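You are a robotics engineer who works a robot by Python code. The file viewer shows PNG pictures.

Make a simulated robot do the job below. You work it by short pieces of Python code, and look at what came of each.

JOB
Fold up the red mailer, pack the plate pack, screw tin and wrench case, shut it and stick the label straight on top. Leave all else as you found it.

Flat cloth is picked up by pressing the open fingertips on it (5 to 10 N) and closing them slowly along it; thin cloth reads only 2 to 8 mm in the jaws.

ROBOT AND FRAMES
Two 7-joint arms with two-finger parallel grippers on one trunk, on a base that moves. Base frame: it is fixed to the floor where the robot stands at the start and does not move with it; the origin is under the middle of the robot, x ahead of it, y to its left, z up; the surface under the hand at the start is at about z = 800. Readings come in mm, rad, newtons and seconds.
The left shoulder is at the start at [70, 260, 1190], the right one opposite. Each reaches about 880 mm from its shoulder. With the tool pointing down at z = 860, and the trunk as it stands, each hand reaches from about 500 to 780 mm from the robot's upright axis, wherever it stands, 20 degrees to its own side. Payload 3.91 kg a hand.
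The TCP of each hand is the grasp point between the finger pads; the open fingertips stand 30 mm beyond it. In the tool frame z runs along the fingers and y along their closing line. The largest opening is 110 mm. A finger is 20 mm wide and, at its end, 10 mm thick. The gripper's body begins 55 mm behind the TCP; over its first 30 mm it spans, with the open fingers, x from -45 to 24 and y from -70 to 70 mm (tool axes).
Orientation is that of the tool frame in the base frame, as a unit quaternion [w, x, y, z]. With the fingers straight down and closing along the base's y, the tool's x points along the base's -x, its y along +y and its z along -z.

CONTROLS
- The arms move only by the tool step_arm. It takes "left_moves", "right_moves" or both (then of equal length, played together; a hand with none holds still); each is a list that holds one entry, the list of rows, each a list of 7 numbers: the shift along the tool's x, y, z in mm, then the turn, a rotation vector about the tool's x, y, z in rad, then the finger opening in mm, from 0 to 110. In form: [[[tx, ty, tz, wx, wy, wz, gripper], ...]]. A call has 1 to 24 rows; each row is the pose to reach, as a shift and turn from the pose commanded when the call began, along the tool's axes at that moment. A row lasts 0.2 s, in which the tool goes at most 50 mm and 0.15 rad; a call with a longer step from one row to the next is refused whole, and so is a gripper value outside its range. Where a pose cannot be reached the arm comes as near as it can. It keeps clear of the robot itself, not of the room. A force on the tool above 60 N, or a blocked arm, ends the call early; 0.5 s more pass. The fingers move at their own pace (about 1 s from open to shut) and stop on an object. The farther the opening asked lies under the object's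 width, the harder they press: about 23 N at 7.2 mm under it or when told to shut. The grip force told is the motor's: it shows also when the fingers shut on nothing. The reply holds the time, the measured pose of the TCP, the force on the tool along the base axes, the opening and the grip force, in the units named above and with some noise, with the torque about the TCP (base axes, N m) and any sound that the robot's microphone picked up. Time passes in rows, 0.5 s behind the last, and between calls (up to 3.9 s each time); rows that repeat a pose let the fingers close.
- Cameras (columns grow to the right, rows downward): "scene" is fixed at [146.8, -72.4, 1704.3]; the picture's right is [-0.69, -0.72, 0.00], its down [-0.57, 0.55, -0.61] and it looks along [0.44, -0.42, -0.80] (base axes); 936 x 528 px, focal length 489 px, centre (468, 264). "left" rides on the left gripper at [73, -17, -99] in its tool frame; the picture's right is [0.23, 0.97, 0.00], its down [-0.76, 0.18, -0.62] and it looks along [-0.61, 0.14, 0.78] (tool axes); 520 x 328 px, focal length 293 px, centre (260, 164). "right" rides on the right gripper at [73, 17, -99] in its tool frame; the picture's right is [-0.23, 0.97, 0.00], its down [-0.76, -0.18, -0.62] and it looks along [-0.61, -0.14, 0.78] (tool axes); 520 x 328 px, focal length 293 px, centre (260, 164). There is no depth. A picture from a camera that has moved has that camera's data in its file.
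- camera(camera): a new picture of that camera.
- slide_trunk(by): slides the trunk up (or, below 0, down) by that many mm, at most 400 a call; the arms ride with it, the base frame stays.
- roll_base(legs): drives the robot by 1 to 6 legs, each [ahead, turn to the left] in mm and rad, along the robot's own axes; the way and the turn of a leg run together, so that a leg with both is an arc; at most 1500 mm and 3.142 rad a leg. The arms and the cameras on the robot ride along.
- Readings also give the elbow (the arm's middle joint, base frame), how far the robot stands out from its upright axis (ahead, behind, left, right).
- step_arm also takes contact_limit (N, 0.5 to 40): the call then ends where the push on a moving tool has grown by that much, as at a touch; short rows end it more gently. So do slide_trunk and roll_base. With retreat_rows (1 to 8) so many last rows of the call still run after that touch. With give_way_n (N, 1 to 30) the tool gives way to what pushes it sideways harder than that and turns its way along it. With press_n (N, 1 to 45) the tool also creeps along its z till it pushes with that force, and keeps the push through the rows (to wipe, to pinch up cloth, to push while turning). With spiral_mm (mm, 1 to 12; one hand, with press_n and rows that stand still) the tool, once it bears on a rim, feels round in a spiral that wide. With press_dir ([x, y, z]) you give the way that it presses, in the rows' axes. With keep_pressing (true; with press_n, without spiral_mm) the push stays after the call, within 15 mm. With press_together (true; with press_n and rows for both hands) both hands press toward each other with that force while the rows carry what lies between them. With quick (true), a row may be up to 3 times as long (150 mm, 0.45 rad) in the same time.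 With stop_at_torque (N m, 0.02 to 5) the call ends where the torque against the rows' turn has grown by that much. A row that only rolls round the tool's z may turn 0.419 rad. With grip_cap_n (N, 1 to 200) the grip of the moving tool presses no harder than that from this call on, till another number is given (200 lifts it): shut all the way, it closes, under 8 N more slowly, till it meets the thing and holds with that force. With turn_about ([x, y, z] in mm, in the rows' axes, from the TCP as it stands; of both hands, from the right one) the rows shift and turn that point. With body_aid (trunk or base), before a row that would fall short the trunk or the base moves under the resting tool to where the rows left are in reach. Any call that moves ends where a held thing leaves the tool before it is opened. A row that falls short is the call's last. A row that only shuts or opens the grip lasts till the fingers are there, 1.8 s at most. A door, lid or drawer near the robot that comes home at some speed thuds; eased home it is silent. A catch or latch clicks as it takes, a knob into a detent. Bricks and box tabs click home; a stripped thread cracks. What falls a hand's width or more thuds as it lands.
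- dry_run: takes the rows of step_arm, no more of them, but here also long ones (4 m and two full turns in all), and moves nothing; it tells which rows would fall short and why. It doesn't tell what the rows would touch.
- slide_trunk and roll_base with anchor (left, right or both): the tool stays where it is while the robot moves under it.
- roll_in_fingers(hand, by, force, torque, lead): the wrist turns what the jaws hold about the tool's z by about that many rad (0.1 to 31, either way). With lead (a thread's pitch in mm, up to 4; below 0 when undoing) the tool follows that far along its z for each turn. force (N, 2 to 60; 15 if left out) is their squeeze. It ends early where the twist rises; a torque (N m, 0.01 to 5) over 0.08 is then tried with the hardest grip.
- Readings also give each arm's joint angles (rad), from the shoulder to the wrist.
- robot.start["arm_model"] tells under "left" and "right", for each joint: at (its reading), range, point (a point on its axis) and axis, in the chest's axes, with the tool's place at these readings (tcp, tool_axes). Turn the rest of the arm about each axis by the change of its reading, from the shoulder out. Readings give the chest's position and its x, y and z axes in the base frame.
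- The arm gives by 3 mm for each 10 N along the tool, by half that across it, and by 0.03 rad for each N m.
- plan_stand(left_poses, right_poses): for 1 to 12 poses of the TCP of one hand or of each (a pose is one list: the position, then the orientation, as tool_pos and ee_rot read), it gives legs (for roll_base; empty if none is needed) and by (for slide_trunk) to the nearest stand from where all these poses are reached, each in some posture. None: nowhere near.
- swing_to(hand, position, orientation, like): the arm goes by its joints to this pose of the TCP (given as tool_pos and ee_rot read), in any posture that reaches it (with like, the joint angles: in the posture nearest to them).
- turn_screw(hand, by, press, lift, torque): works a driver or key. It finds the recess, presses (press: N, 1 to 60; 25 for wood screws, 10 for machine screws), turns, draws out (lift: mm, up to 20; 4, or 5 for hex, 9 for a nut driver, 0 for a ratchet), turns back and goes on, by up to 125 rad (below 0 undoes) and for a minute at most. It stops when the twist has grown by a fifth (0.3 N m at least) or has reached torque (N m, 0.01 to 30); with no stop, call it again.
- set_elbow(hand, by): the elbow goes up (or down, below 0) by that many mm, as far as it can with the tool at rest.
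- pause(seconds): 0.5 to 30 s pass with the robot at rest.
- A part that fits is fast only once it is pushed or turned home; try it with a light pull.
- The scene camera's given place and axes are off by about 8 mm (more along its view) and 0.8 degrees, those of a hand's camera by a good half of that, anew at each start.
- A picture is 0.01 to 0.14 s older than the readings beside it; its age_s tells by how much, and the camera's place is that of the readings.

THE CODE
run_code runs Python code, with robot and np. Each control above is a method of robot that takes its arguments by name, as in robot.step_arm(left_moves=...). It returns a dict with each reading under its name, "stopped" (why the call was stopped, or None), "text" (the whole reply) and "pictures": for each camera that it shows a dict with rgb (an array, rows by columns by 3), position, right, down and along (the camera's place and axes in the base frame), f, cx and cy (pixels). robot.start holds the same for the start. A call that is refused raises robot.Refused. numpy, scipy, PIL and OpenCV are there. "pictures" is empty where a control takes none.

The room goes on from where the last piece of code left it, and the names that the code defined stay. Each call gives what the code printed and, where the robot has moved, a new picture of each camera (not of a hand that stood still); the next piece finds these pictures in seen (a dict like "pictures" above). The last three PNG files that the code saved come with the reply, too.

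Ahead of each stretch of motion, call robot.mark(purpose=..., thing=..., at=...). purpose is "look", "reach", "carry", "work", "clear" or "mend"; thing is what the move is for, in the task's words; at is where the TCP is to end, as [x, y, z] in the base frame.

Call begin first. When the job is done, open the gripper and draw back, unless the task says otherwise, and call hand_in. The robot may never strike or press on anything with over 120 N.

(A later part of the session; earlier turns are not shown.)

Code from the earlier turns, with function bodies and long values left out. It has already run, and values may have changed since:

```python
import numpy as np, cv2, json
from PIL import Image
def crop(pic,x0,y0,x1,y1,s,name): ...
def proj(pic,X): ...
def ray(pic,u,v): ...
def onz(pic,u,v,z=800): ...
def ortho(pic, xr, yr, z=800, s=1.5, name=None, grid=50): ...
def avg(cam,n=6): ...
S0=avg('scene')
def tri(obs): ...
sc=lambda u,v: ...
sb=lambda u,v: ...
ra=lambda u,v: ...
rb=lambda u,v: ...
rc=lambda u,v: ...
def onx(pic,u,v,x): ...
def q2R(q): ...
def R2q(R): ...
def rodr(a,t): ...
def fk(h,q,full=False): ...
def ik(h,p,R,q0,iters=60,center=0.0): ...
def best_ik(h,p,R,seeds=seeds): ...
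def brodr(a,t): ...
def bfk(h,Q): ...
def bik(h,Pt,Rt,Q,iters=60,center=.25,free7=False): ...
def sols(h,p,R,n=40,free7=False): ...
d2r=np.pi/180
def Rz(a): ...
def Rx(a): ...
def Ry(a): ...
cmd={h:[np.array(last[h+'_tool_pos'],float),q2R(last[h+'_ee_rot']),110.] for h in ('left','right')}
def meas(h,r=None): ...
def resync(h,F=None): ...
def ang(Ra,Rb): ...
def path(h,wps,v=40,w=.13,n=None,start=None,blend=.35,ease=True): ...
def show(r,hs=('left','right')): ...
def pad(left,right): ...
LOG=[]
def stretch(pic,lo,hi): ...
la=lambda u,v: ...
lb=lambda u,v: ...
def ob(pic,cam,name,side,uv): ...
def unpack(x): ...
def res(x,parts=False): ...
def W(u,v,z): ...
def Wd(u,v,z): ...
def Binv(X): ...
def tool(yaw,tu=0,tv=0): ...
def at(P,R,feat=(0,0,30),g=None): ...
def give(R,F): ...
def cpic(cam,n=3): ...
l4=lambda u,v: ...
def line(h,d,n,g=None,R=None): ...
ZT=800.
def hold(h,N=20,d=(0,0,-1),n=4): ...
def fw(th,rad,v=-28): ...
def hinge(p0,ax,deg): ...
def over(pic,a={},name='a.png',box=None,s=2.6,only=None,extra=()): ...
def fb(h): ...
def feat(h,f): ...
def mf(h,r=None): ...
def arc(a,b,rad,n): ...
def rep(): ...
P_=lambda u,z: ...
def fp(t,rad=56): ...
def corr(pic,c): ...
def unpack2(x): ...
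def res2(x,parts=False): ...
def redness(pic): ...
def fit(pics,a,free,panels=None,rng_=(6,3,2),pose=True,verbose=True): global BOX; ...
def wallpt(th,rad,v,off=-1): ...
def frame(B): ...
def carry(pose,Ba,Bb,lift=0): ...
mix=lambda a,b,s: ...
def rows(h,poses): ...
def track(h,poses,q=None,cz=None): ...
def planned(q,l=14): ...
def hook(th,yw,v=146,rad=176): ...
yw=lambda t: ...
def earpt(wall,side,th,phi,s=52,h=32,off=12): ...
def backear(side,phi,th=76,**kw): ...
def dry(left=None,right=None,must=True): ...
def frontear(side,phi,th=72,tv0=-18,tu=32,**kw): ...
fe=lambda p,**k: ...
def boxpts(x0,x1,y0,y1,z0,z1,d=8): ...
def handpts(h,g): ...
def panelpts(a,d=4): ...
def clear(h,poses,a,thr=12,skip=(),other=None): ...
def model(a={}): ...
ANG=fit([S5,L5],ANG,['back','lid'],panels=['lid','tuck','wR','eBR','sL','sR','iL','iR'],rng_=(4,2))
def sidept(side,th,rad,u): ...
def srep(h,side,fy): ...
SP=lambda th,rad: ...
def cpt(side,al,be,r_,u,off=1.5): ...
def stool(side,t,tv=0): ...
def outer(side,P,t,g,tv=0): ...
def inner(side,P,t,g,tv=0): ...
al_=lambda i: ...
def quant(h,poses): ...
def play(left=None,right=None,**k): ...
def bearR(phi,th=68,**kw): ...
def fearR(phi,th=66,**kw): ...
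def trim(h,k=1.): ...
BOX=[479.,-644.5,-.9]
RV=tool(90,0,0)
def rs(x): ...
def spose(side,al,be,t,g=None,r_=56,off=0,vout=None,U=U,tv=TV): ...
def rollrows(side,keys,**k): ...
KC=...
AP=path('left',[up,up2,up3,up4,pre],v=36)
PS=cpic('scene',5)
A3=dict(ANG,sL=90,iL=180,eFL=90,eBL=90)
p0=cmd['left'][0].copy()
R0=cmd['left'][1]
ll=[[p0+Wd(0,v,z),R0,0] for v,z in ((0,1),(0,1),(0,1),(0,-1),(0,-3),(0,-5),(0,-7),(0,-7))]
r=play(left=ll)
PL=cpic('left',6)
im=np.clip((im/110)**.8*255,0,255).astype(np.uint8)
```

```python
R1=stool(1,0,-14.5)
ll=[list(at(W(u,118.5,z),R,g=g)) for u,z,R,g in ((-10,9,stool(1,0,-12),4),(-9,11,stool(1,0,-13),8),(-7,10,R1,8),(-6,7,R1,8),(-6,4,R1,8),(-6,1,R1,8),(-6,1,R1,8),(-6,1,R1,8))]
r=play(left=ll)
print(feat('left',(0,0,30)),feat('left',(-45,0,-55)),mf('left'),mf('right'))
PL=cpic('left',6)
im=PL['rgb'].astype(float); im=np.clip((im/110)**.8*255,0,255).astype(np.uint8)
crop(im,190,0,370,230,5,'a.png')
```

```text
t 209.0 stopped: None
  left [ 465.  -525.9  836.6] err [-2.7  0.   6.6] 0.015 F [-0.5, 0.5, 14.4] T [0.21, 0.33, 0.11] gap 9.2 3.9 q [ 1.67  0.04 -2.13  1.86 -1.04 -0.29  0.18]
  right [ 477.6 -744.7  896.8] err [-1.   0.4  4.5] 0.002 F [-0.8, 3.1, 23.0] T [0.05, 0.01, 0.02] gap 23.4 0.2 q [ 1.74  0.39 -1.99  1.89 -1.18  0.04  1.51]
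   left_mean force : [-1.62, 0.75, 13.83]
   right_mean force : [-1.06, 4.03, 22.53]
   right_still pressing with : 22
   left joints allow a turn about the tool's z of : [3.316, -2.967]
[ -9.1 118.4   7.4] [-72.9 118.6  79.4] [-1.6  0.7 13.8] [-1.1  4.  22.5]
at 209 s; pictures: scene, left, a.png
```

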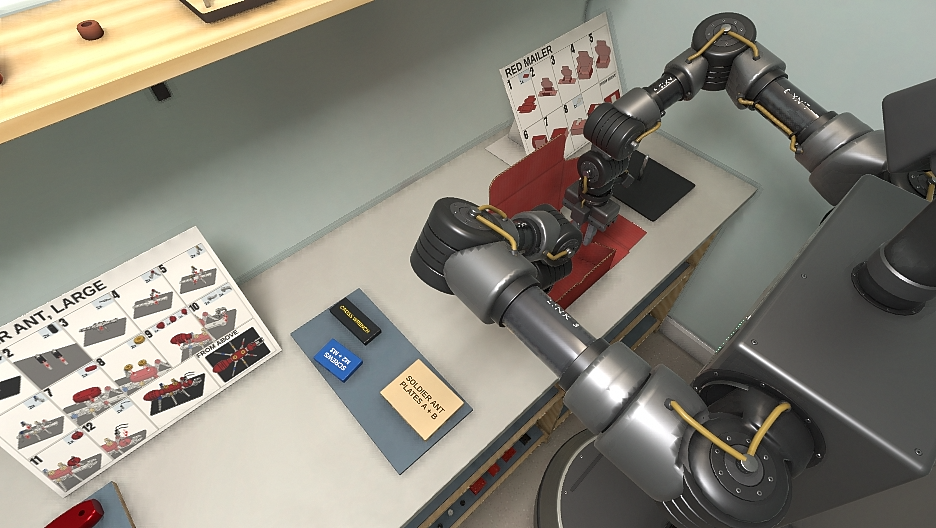

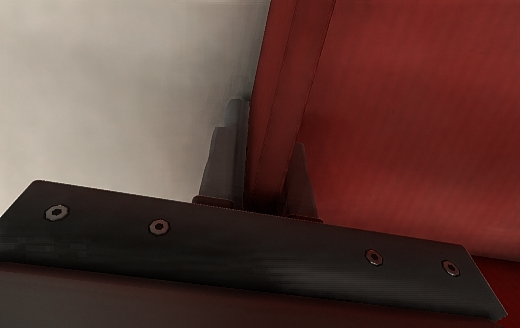

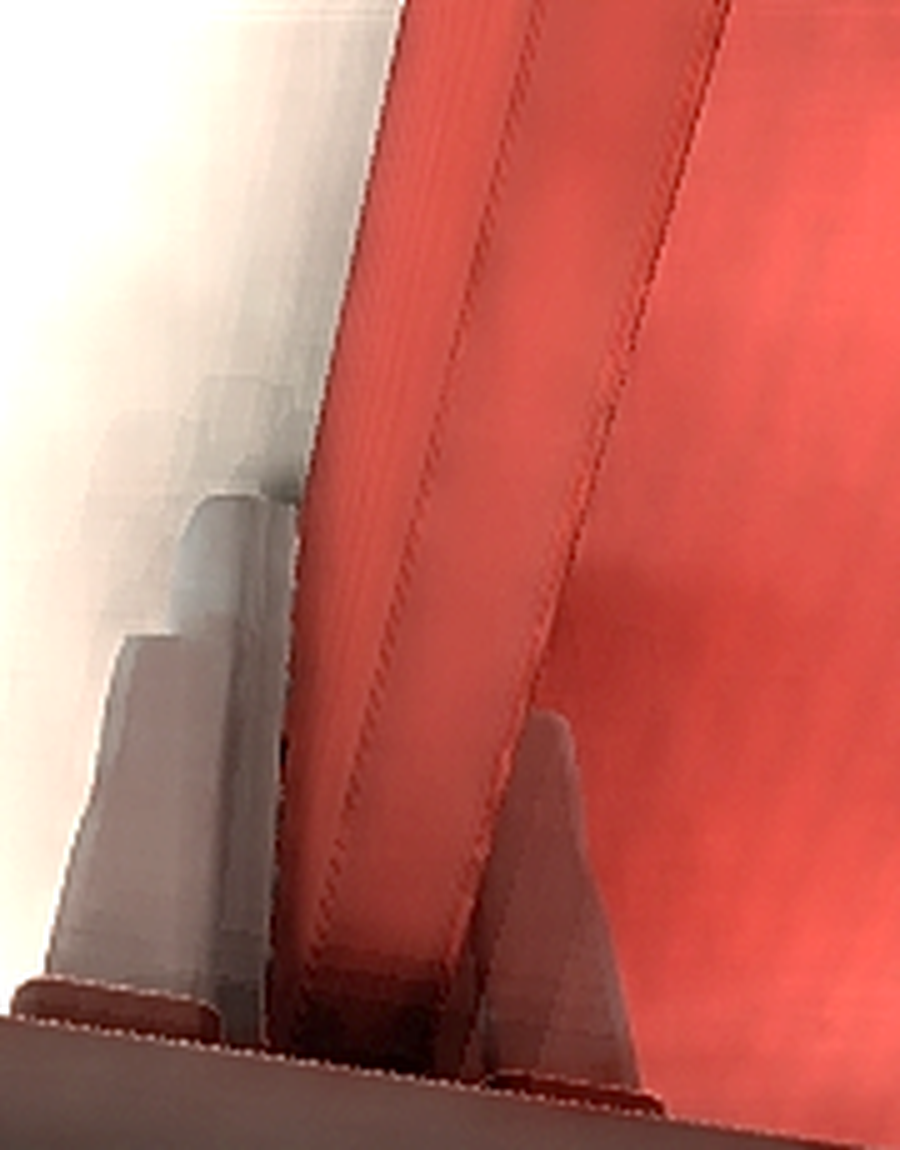

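```python
ll=[list(at(W(u,118.5,z),stool(1,0,tv),g=8)) for u,z,tv in ((-5,7,-15),(-2,11,-16.5),(2,13,-18),(5,14,-19),(6,12,-19),(6,8,-19),(6,4,-19),(6,0,-19),(6,-3,-19),(6,-3,-19),(6,-3,-19))]
r=play(left=ll)
print(feat('left',(0,0,30)),feat('left',(-45,0,-55)),feat('left',(-24,0,-55)),mf('left'),mf('right'))
PL=cpic('left',6)
im=PL['rgb'].astype(float); im=np.clip((im/110)**.8*255,0,255).astype(np.uint8)
crop(im,190,0,370,230,5,'a.png')
```

```text
t 211.3 stopped: None
  left [ 474.  -526.5  834.9] err [-3.4 -0.4  9.5] 0.037 F [-4.6, 0.8, 31.1] T [0.1, 1.22, 0.03] gap 9.9 4.9 q [ 1.66  0.04 -2.15  1.85 -1.03 -0.35  0.18]
  right [ 478.9 -745.1  897.4] err [ 0.3 -0.   5.1] 0.009 F [3.9, 2.9, 21.3] T [0.02, -0.09, 0.01] gap 23.5 0.0 q [ 1.73  0.38 -2.    1.88 -1.17  0.02  1.5 ]
   left_mean force : [-3.88, 0.81, 30.58]
   right_mean force : [2.97, 3.17, 21.95]
   right_still pressing with : 22
   left joints allow a turn about the tool's z of : [3.316, -2.967]
   heard : click, click
[  1.5 117.8   6.2] [-66.2 118.4  74.4] [-46.1 118.4  80.5] [-3.9  0.8 30.6] [ 2.9  3.2 22. ]
at 211 s; pictures: scene, left, a.png
```

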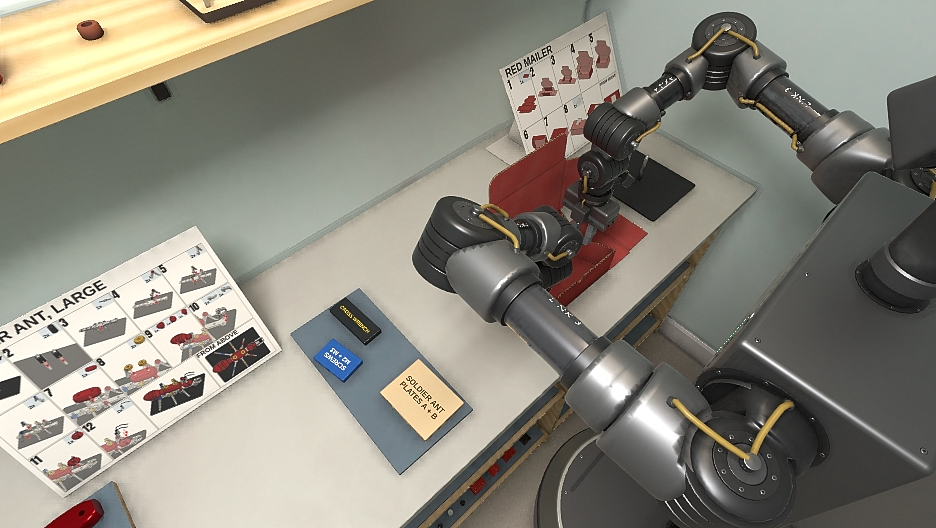

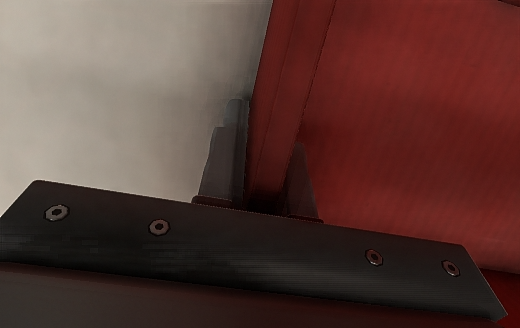

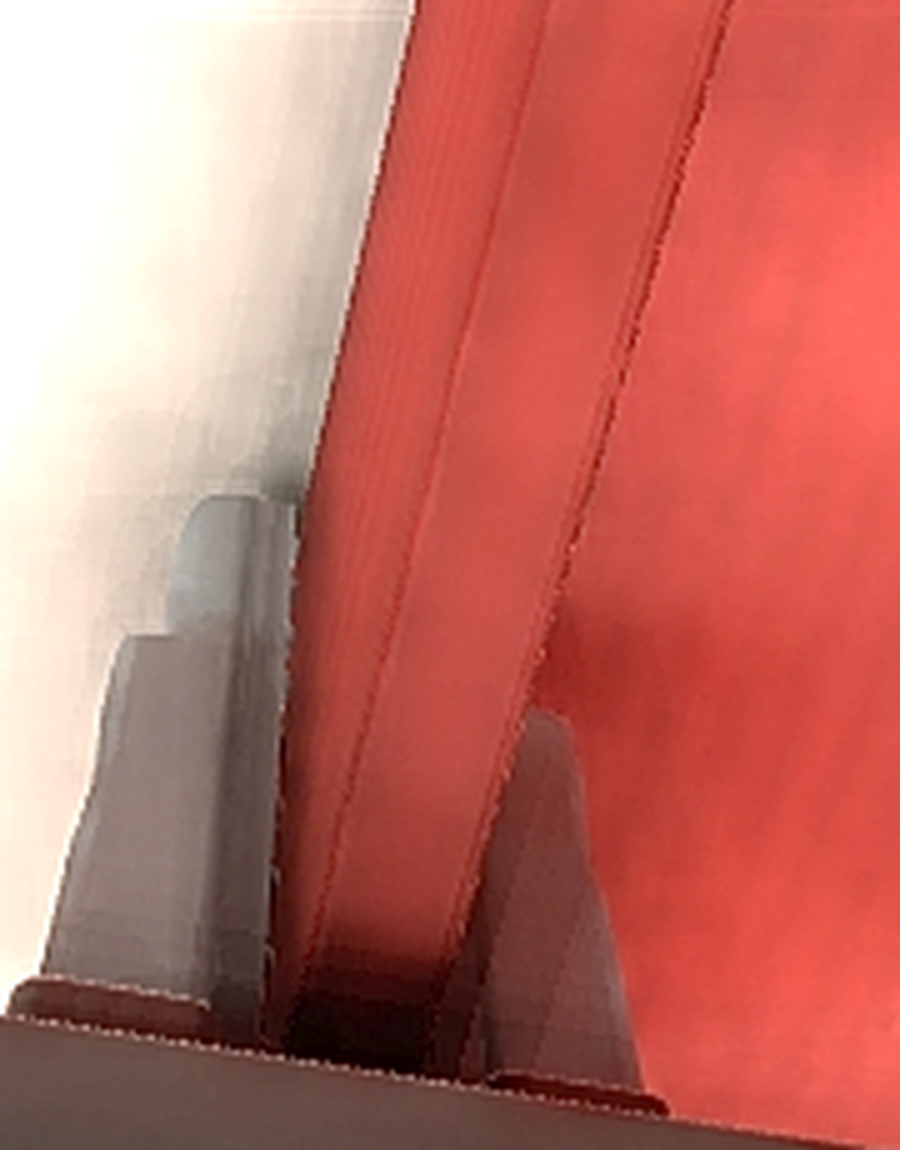

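```python
ANG.update(sL=90,iL=180,eFL=90,eBL=90,front=89,back=89)
RHO=8
def rolled(pose,rho):
    o=W(0,122,0); Q=Rz(BOX[2])@Rx(-rho)@Rz(-BOX[2]); return [o+Q@(pose[0]-o),Q@pose[1],pose[2]]
LG=list(at(W(2,118,5.5),stool(1,0,-17),g=0))
pr,Rr=meas('right')
w1=(pr+[0,0,45],RV,30)
w2=at(W(-5,-170,165),tool(125,10,-5),g=15)
w3=at(W(-10,-300,135),tool(170,32,-12),g=0)
w4=at(W(-10,-318,62),stool(-1,45,-12),g=0)
st=[pr-[0,0,9],RV,26.5]
APR=path('right',[w1,w2,w3,w4],v=40,w=.135,start=st)
n=len(APR); print(n)
sm=lambda x:(lambda y:y*y*(3-2*y))(np.clip(x,0,1))
rho=[RHO*sm((i-5)/8) for i in range(n)]
LL=[rolled(LG,r_) for r_ in rho]; LL[0][2]=8; LL[0][0]=LL[0][0]-[0,0,3]
# room of the right hand, in the rolled box's frame
clear('right',[rolled(p,-r_) for p,r_ in zip(APR,rho)],dict(ANG,eFR=80,eBR=80),thr=25)
for i in (n-3,n-1):
    X=np.concatenate(list(handpts('right',0).values()))@APR[i][1].T+APR[i][0]
    m=(X[:,1]<-975); print('lowest over black plate',X[m,2].min().round(0), 'near pins',X[(X[:,1]<-1040),2].min().round(0))
tr=track('right',APR); print(tr[-1][0].round(2),tr[-1][1],tr[-1][2].round(0))
cR=[x.copy() if hasattr(x,'copy') else x for x in cmd['right']]
cmd['right'][0]=cmd['right'][0]-[0,0,4]
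dry(LL,APR)
```

```text
17
clear: {('body', 'lid'): (22.4, 0), ('body', 'wR'): (22.5, 0), ('f+', 'eFR'): (19.4, 0), ('f-', 'eBR'): (19.1, 0), ('body', 'table'): (-5.5, 16), ('f+', 'table'): (-9.1, 16), ('f-', 'table'): (-1.1, 16)}
lowest over black plate 903.0 near pins 919.0
lowest over black plate 861.0 near pins 871.0
[ 1.54  1.32 -2.05  1.76 -0.5   0.48 -0.92] 0.5194510805664754 [[   61.  -775.  1206.]
 [   62.  -847.  1206.]
 [   92.  -957.  1206.]
 [  187. -1205.  1190.]
 [  382. -1138.  1079.]
 [  418. -1114.  1014.]
 [  430. -1076.   976.]]
DRY every row is in reach
at 211 s; pictures: scene
```

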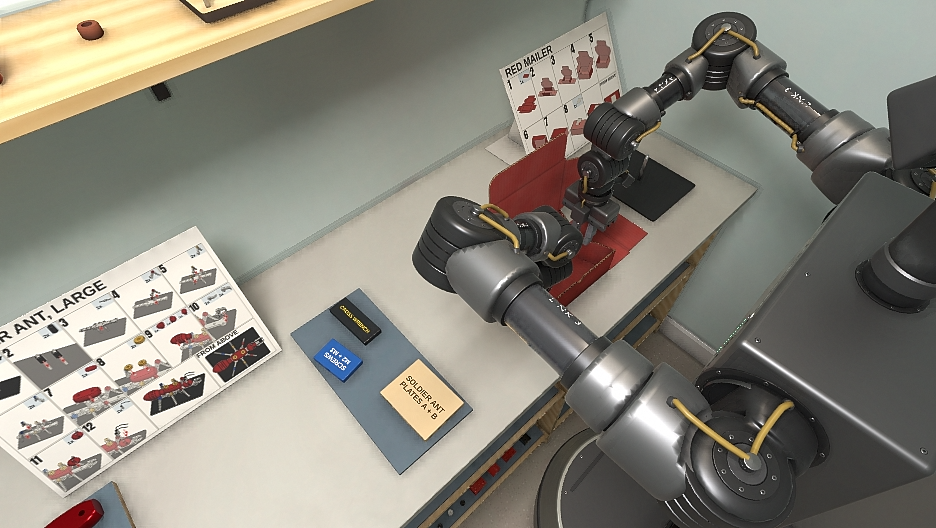

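```python
print([ (r_['t'],r_['left_elbow'],r_['stands out']) for r_ in LOG if r_['t'] in (193.3,195.1)])
print('table corner',onz(PS,757,187),onz(PS,657,128), 'pin',onz(PS,639,179,803))
crop(S0,560,110,760,240,5,'a.png')
RHO=10
w2=at(W(-5,-165,175),tool(125,8,-5),g=15)
w3=at(W(-10,-285,150),tool(170,20,-12),g=0)
w4=at(W(-10,-308,68),stool(-1,26,-12),g=0)
APR=path('right',[w1,w2,w3,w4],v=40,w=.135,start=st)
n=len(APR); print(n)
rho=[RHO*sm((i-5)/8) for i in range(n)]
LL=[rolled(LG,r_) for r_ in rho]; LL[0][2]=8; LL[0][0]=LL[0][0]-[0,0,3]
clear('right',[rolled(p,-r_) for p,r_ in zip(APR,rho)],dict(ANG,eFR=80,eBR=80),thr=25,skip=[('f','table'),('b','table')])
X=np.concatenate(list(handpts('right',0).values()))@APR[-1][1].T+APR[-1][0]
print('lowest over black plate',X[X[:,1]<-975,2].min().round(0), 'near pins',X[(X[:,1]<-1040),2].min().round(0))
tr=track('right',APR); print(tr[-1][0].round(2),tr[-1][1],tr[-1][2].round(0))
dry(LL,APR)
```

```text
[(193.3, [294.0, -27.4, 1185.1], [557.0, 284.0, 635.0, 446.0]), (195.1, [306.1, -40.2, 1196.2], [555.0, 284.0, 621.0, 447.0])]
table corner [  295.37146979 -1277.49494418   800.        ] [  620.27938744 -1301.8217657    800.        ] pin [  528.46749809 -1074.0104023    803.        ]
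17
clear: {('body', 'lid'): (22.3, 0), ('body', 'wR'): (22.5, 0), ('f+', 'eFR'): (19.4, 0), ('f-', 'eBR'): (19.1, 0), ('f-', 'iR'): (20.7, 15)}
lowest over black plate 879.0 near pins 909.0
[ 1.71  1.24 -2.07  1.96 -0.76  0.11 -0.81] 0.4960678857629657 [[   61.  -775.  1206.]
 [   62.  -847.  1206.]
 [  100.  -954.  1212.]
 [  214. -1195.  1213.]
 [  396. -1073.  1131.]
 [  419. -1046.  1061.]
 [  430. -1023.  1013.]]
DRY every row is in reach
at 211 s; pictures: scene, a.png
```

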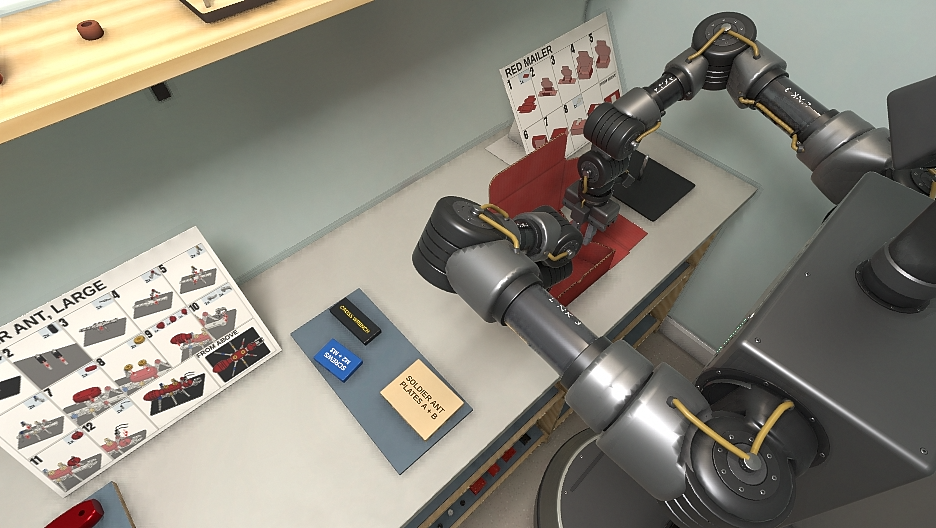

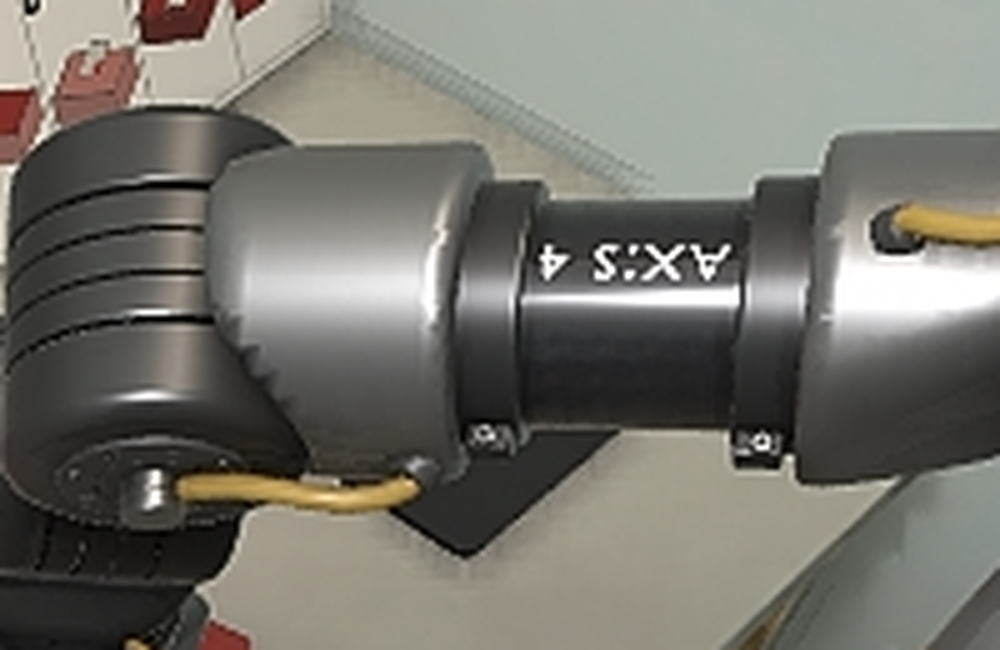

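```python
for tv in (-12,0,10,20):
  for t in (26,15):
    for cz in (None,1300):
        w3_=at(W(-5,-280,150),tool(170,t*.75,tv),g=0); w4_=at(W(0,-305,68),stool(-1,t,tv),g=0)
        A_=path('right',[w1,w2,w3_,w4_],v=40,w=.135,start=st); tr=track('right',A_,cz=cz)
        print(tv,t,cz,'elbow min y',min(x[2][3][1] for x in tr).round(0),tr[-1][2][3].round(0),'margin',round(min(x[1] for x in tr),2))
# check of my elbow guess against the left arm's real elbow
r_=[x for x in LOG if x['t']==193.3][0]; q0=np.array([x for x in LOG if x['t']==189.5][0]['left_joint angles'])
print(track('left',AP,q=q0)[-1][2][3].round(0), r_['left_elbow'])
```

```text
-12 26 None elbow min y -1190.0 [  224. -1190.  1214.] margin 0.32
-12 26 1300 elbow min y -1178.0 [  245. -1177.  1260.] margin 0.39
-12 15 None elbow min y -1174.0 [  253. -1174.  1230.] margin 0.32
-12 15 1300 elbow min y -1164.0 [  269. -1164.  1269.] margin 0.39
0 26 None elbow min y -1166.0 [  267. -1166.  1227.] margin 0.32
0 26 1300 elbow min y -1153.0 [  285. -1152.  1267.] margin 0.39
0 15 None elbow min y -1148.0 [  290. -1148.  1245.] margin 0.32
0 15 1300 elbow min y -1137.0 [  307. -1137.  1279.] margin 0.39
10 26 None elbow min y -1137.0 [  306. -1137.  1235.] margin 0.31
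10 26 1300 elbow min y -1124.0 [  323. -1121.  1269.] margin 0.39
10 15 None elbow min y -1118.0 [  324. -1118.  1252.] margin 0.32
10 15 1300 elbow min y -1105.0 [  340. -1105.  1282.] margin 0.39
20 26 None elbow min y -1102.0 [  347. -1096.  1238.] margin 0.28
20 26 1300 elbow min y -1100.0 [  363. -1076.  1265.] margin 0.33
20 15 None elbow min y -1085.0 [  359. -1078.  1253.] margin 0.26
20 15 1300 elbow min y -1084.0 [  374. -1063.  1279.] margin 0.31
[ 285.  -26. 1180.] [294.0, -27.4, 1185.1]
at 211 s; pictures: none, as the robot has not moved
```

```python
w2=at(W(-8,-170,175),tool(122,6,0),g=15)
w3=at(W(-5,-285,150),tool(168,17,8),g=0)
w4=at(W(-5,-308,70),stool(-1,22,10),g=0)
APR=path('right',[w1,w2,w3,w4],v=40,w=.135,start=st)
n=len(APR); print(n)
rho=[RHO*sm((i-5)/8) for i in range(n)]
LL=[rolled(LG,r_) for r_ in rho]; LL[0][2]=8; LL[0][0]=LL[0][0]-[0,0,3]
clear('right',[rolled(p,-r_) for p,r_ in zip(APR,rho)],dict(ANG,eFR=80,eBR=80),thr=25,skip=[('f','table'),('b','table')])
print(min(x[2][3][1] for x in track('right',APR)))
dry(LL,APR)
robot.mark(purpose='reach',thing='right side wall of the red mailer (left hand tips the box to free its edge)',at=list(map(float,APR[-1][0])))
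r=play(LL,APR)
print(feat('left',(0,0,30)),mf('left'),feat('right',(0,0,30)),mf('right'),r['right_elbow'],r['stands out'])
PS=cpic('scene',5); PR=cpic('right'); PL=cpic('left')
def overr(pic,a,rho,name,**k):
    o=W(0,122,0); Q=Rz(BOX[2])@Rx(rho)@Rz(-BOX[2]); p=dict(pic); p['position']=o+Q@(pic['position']-o)
    for kk in ('right','down','along'): p[kk]=Q@pic[kk]
    over(p,a,name,**k); return p
A3=dict(ANG,eFR=80,eBR=80,back=86,front=86)
overr(PS,A3,RHO,'a.png',box=(460,100,720,350),s=4); overr(PR,A3,RHO,'b.png',s=2)
```

```text
16
clear: {('body', 'lid'): (22.4, 0), ('body', 'wR'): (22.5, 0), ('f+', 'eFR'): (19.4, 0), ('f-', 'eBR'): (19.1, 0), ('f-', 'iR'): (19.4, 15)}
-1134.7496500827317
DRY every row is in reach
t 215.7 stopped: None
  left [ 474.5 -521.1  835.5] err [ 0.  -0.6  1.1] 0.023 F [-2.2, 0.7, 9.7] T [0.1, 0.58, -0.03] gap 9.1 23.5 q [ 1.63  0.2  -2.12  1.92 -0.88 -0.41  0.06]
  right [ 474.2 -967.6  900.6] err [-1.4 -4.   3.2] 0.009 F [-0.2, -0.1, -0.5] T [0.02, 0.0, 0.01] gap 0.0 18.3 q [ 1.78  0.96 -2.14  1.65 -1.06  0.5  -0.87]
   left joints allow a turn about the tool's z of : [3.142, -3.142]
   right joints allow a turn about the tool's z of : [4.014, -2.269]
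[  1.4 118.3   7.1] [-2.2  0.7  9.7] [  -6.5 -312.1   73.2] [-0.2 -0.1 -0.5] [305.4, -1138.2, 1239.8] [594.0, 284.0, 379.0, 636.0]
at 216 s; pictures: scene, right, left, a.png, b.png
```

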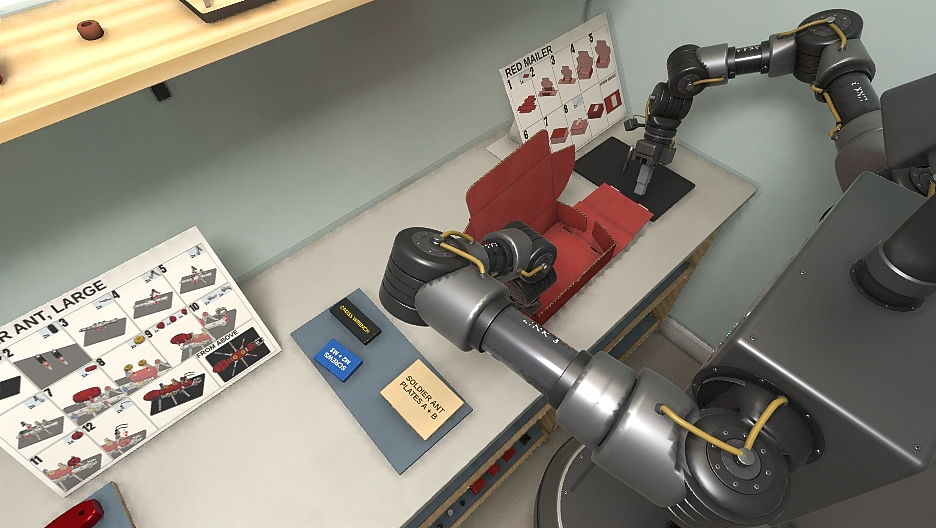

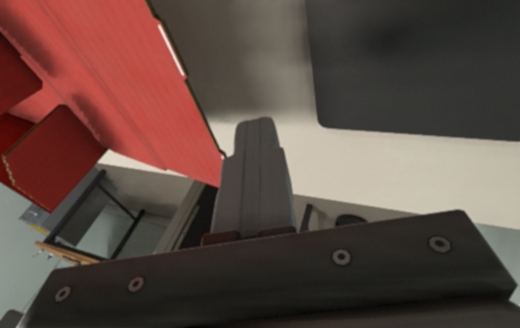

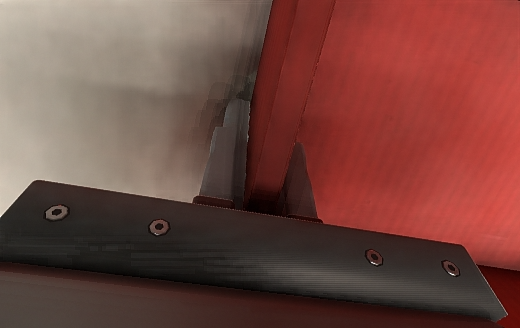

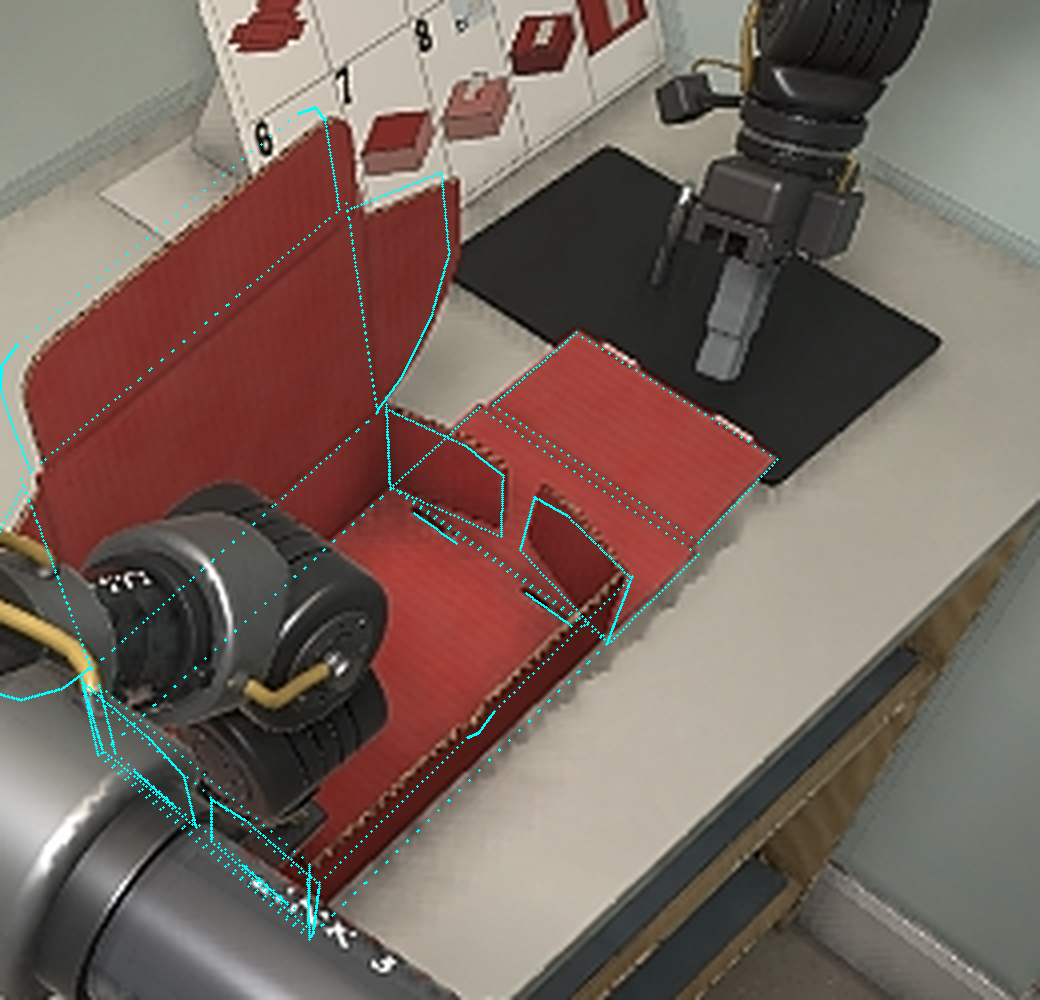

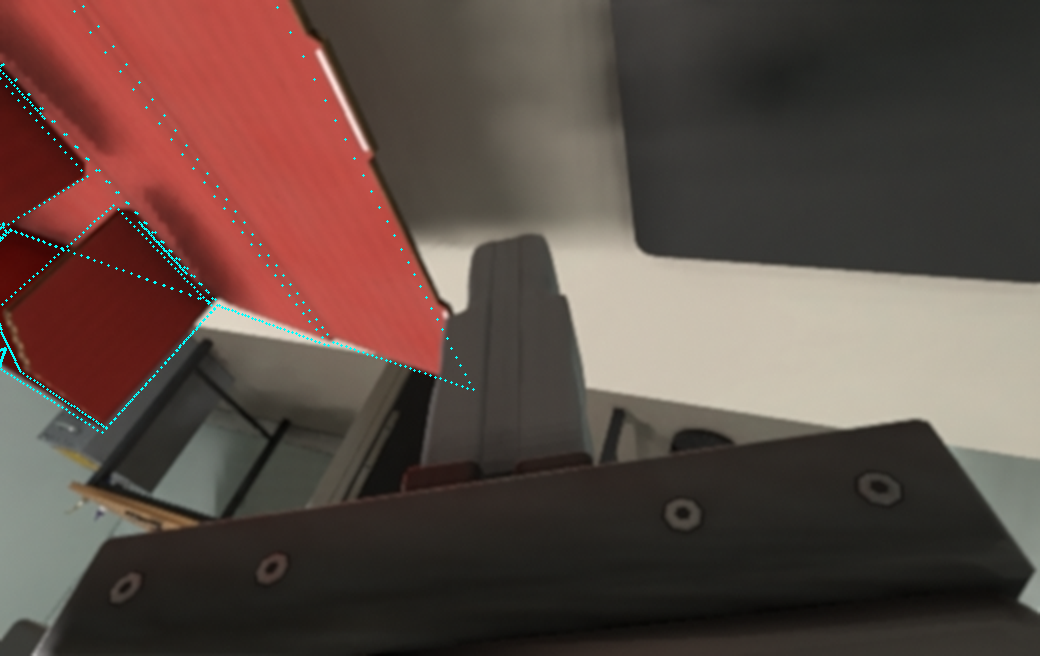

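```python
PR_back=PR; Image.fromarray(PR['rgb']).save('back1.png')
trim('right')
def epose(rho,a,t,tv,U,d=15,off=0,g=0,be=2):
    h=Binv(rolled([W(0,-123.3,1.5),np.eye(3),0],rho)[0]); H=np.array([-h[1],h[2]])
    e=lambda x:np.array([np.cos(x*d2r),np.sin(x*d2r)])
    ga=a+be; E=H+80.8*e(a)+79*e(ga)+1.5*e(ga-90)
    B=E-d*e(max(ga,90-t))+off*e(-t); P=B+9.5*e(-t)
    return inner(-1,W(U,-P[0],P[1]),t,g,tv)
K1=[(10,10,22,10,-5,14),(10,10,22,10,-5,4),(9.5,11.5,22,10,-5,0),(8,15,22,10,-5,0),(5.5,20,22,9,-5,0),(3,26,22,7,-5,0),(1,33,22,4,-4,0),(0,41,22,1,-4,0)]
rr=[epose(r_,a,t,tv,u,off=o) for r_,a,t,tv,u,o in K1]; ll=[rolled(LG,k[0]) for k in K1]
print([Binv(p[0]+p[1]@[0,0,30]).round(0).tolist() for p in rr])
dry(ll,rr)
robot.mark(purpose='work',thing='right side wall of the red mailer (raise)',at=list(map(float,rr[-1][0])))
r=play(ll,rr)
print(feat('left',(0,0,30)),mf('left'),feat('right',(0,0,30)),mf('right'),r['right_elbow'])
PS=cpic('scene',5); PR=cpic('right')
A3=dict(ANG,eFR=85,eBR=85,back=87,front=87,sR=41,iR=2)
over(PS,A3,'a.png',box=(460,100,720,350),s=4); over(PR,A3,'b.png',s=2)
```

```text
[[-5.0, -293.0, 50.0], [-5.0, -283.0, 54.0], [-5.0, -279.0, 58.0], [-5.0, -278.0, 61.0], [-5.0, -275.0, 63.0], [-5.0, -269.0, 68.0], [-4.0, -260.0, 76.0], [-4.0, -246.0, 90.0]]
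DRY every row is in reach
t 217.9 stopped: None
  left [ 474.7 -526.5  836. ] err [0.3 0.  1.8] 0.02 F [-0.1, 2.8, 6.4] T [-0.22, 0.44, -0.15] gap 9.1 23.2 q [ 1.66  0.05 -2.14  1.86 -1.04 -0.34  0.17]
  right [ 473.8 -900.5  913.9] err [ 1.1  1.5 -3.7] 0.011 F [0.5, -0.9, 0.1] T [0.0, 0.02, -0.01] gap 0.0 17.9 q [ 1.76  0.98 -2.02  1.91 -0.97  0.24 -0.6 ]
   left joints allow a turn about the tool's z of : [3.316, -2.967]
   right joints allow a turn about the tool's z of : [3.665, -2.443]
[  1.8 117.8   7.2] [-0.1  2.8  6.4] [  -3.  -244.9   86. ] [ 0.5 -0.9  0.1] [303.4, -1143.4, 1234.2]
at 218 s; pictures: scene, right, left, back1.png, a.png, b.png
```

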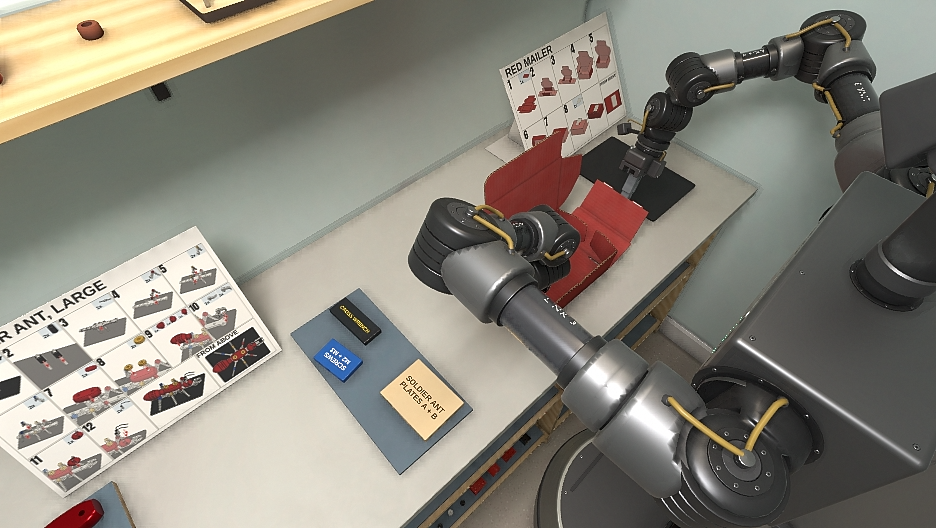

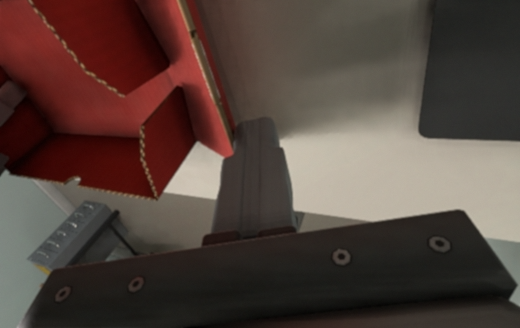

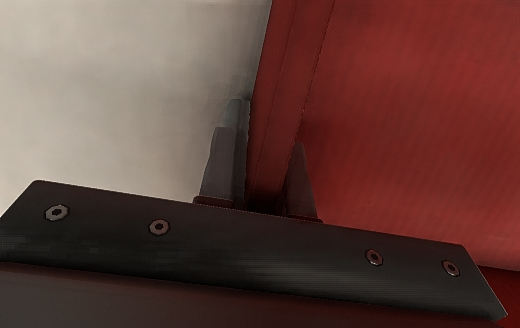

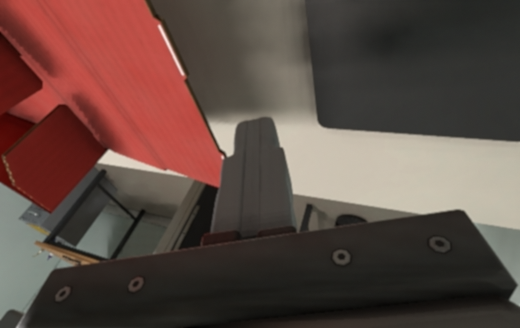

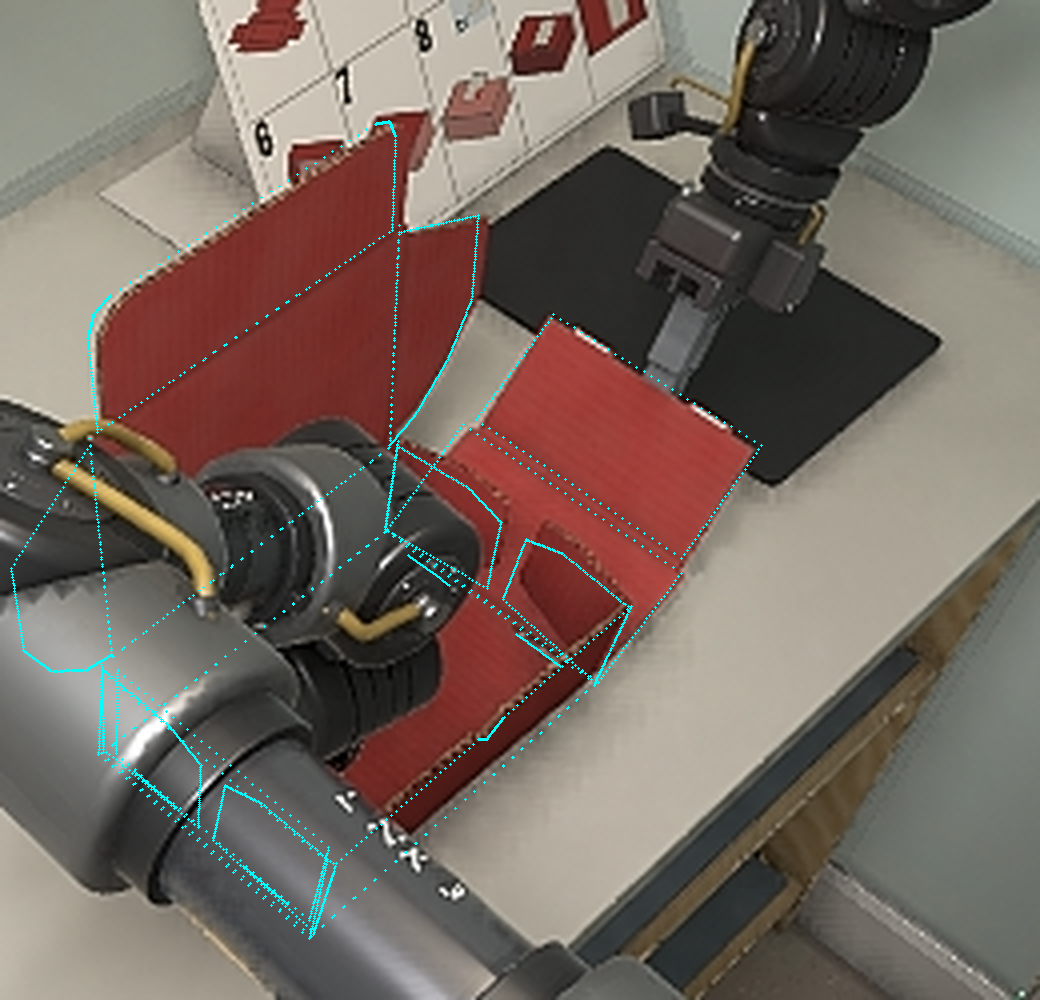

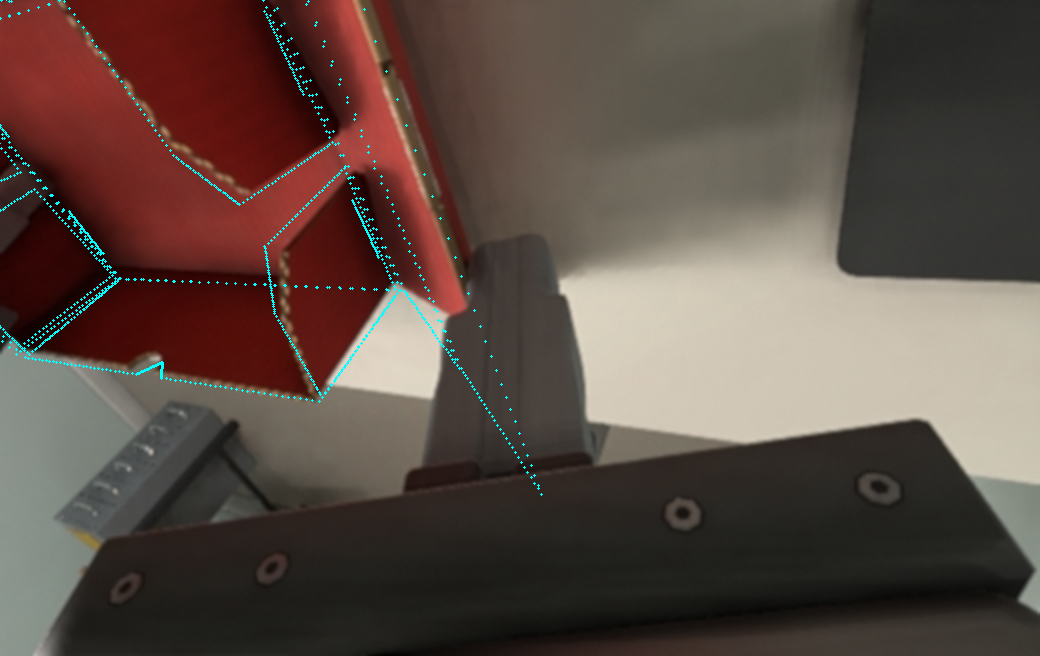

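```python
trim('right',.7)
K2=[(46,22,-1,-4,0),(54,22,-4,-3,4),(62,22,-7,-3,10),(70,23,-10,-2,18),(78,24,-13,-1,28),(85,25,-15,0,38),(90,26,-16,0,48)]
rr=[epose(0,a,t,tv,u,d=16,g=g) for a,t,tv,u,g in K2]; AS=[(k[0],2) for k in K2]
KB2=[(90,11,28,56,None),(90,20,30,63,None),(90,30,31,69,None),(90,40,32,None,148),(90,50,32,None,142),(90,60,31,None,137),(90,70,30,None,133),(90,79,28,None,131),(90,88,25,None,129),(90,98,21,None,127)]
RB=[spose(-1,a,b,t,g=g,vout=vo,U=0,tv=-17,r_=57) for a,b,t,g,vo in KB2+KC]; AS+= [(k[0],k[1]) for k in KB2+KC]
allr=rr+RB
for k,p in zip(AS,allr): print(k,'in',Binv(p[0]+p[1]@[0,-p[2]/2,30]).round(0),'out',Binv(p[0]+p[1]@[0,p[2]/2,30]).round(0),round(p[2],1))
clear('right',allr,lambda i:dict(ANG,sR=AS[i][0],iR=AS[i][1],eFR=90,eBR=90,back=87),thr=20,skip=[('f','iR'),('f','sR')],other=('left',[*meas('left'),9]))
print([round(x[2][3][1]) for x in track('right',allr)])
dry(None,allr)
```

```text
(46, 2) in [  -4. -236.   99.] out [  -4. -236.   99.] 0
(54, 2) in [  -3. -219.  113.] out [  -3. -223.  112.] 4
(62, 2) in [  -3. -200.  125.] out [  -3. -209.  121.] 10
(70, 2) in [  -2. -181.  133.] out [  -2. -197.  126.] 18
(78, 2) in [  -1. -161.  138.] out [  -1. -187.  127.] 28
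(85, 2) in [  -0. -144.  141.] out [   0. -178.  125.] 38
(90, 2) in [   0. -131.  141.] out [  -0. -174.  120.] 48
(90, 11) in [  -0. -120.  143.] out [   0. -170.  117.] 56
(90, 20) in [  -0. -109.  142.] out [  -0. -164.  110.] 63
(90, 30) in [ -0. -98. 138.] out [   0. -157.  102.] 69
(90, 40) in [ -0. -88. 132.] out [  -0. -148.   94.] 71.3
(90, 50) in [ -0. -78. 124.] out [  -0. -142.   84.] 74.9
(90, 60) in [ -0. -71. 115.] out [  -0. -137.   75.] 76.8
(90, 70) in [ -0. -66. 105.] out [  -0. -133.   67.] 77.1
(90, 79) in [ -0. -63.  97.] out [  -0. -131.   60.] 76.8
(90, 88) in [ -0. -62.  87.] out [  -0. -129.   56.] 74.5
(90, 98) in [ -0. -61.  77.] out [  -0. -127.   52.] 70.3
(90, 108) in [  0. -63.  67.] out [  -0. -126.   46.] 66.3
(90, 118) in [ -0. -66.  57.] out [  -0. -125.   41.] 61.3
(90, 128) in [ -0. -71.  48.] out [  -0. -125.   36.] 55.5
(90, 138) in [ -0. -78.  40.] out [  -0. -126.   32.] 48.6
(90, 148) in [ -0. -85.  33.] out [  -0. -125.   29.] 40.6
(90, 158) in [ -0. -94.  28.] out [  -0. -125.   26.] 31.9
(90, 166) in [   0. -101.   25.] out [   0. -125.   24.] 24.4
(90, 173) in [  -0. -108.   23.] out [  -0. -126.   23.] 17.6
clear: {('f+', 'eFR'): (5.0, 18), ('f+', 'eBR'): (5.6, 24), ('body', 'sR'): (11.7, 24), ('body', 'iR'): (11.8, 24), ('body', 'eFR'): (14.3, 24), ('body', 'front'): (18.0, 24), ('f+', 'base'): (18.5, 24), ('f-', 'base'): (18.0, 24), ('f-', 'eFR'): (12.1, 24), ('f-', 'eBR'): (12.2, 24), ('f+', 'table'): (19.9, 24), ('f-', 'table'): (19.9, 24)}
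[-1146, -1145, -1143, -1141, -1139, -1136, -1134, -1136, -1136, -1133, -1129, -1123, -1115, -1107, -1098, -1084, -1065, -1051, -1036, -1022, -1007, -992, -977, -968, -964]
DRY every row is in reach
at 218 s; pictures: scene
```

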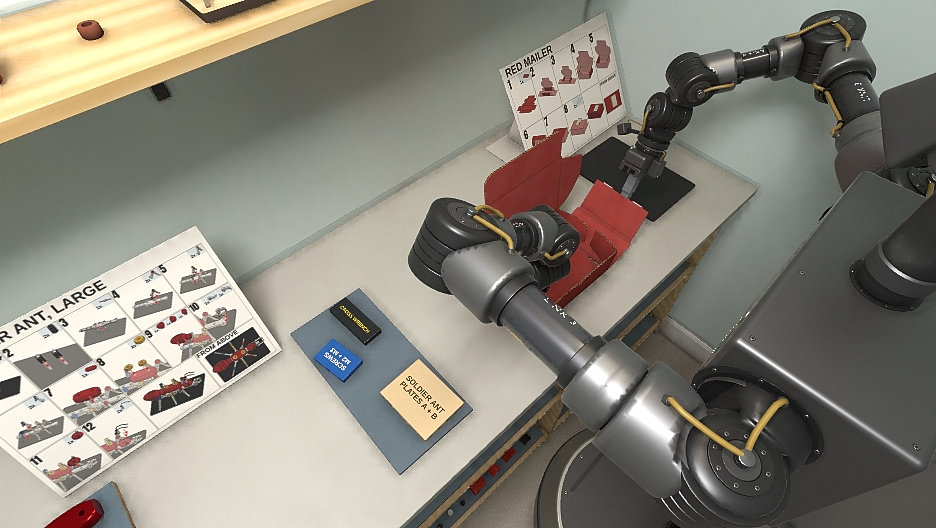

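```python
sh=Wd(0,-1,0)
allr=[[p+sh,R,g] for p,R,g in allr]
r=play(None,allr[:13])
print(feat('left',(0,0,30)),mf('left'),feat('right',(0,-cmd['right'][2]/2,30)),mf('right'),r['right_elbow'])
PS=cpic('scene',5); PR=cpic('right')
A3=dict(ANG,eFR=90,eBR=90,back=87,front=87,sR=90,iR=60)
over(PS,A3,'a.png',box=(460,100,720,350),s=4); over(PR,A3,'b.png',s=2)
```

```text
t 221.0 stopped: None
  left [ 475.  -526.9  836. ] err [ 0.6 -0.4  1.8] 0.02 F [2.2, 1.5, 7.4] T [0.01, 0.49, 0.02] gap 9.1 23.1 q [ 1.66  0.04 -2.14  1.85 -1.04 -0.34  0.17]
  right [ 468.5 -762.9  920.1] err [-0.8  1.4  0.6] 0.012 F [0.0, -0.8, 0.1] T [0.0, 0.01, 0.01] gap 76.3 0.1 q [ 1.62  0.86 -1.93  2.2  -0.69 -0.31 -0.28]
   right joints allow a turn about the tool's z of : [3.316, -2.618]
[  2.  117.5   7.1] [2.2 1.5 7.4] [ -0.6 -70.8 114.9] [ 0.  -0.8  0.1] [337.9, -1112.6, 1209.1]
at 221 s; pictures: scene, right, a.png, b.png
```

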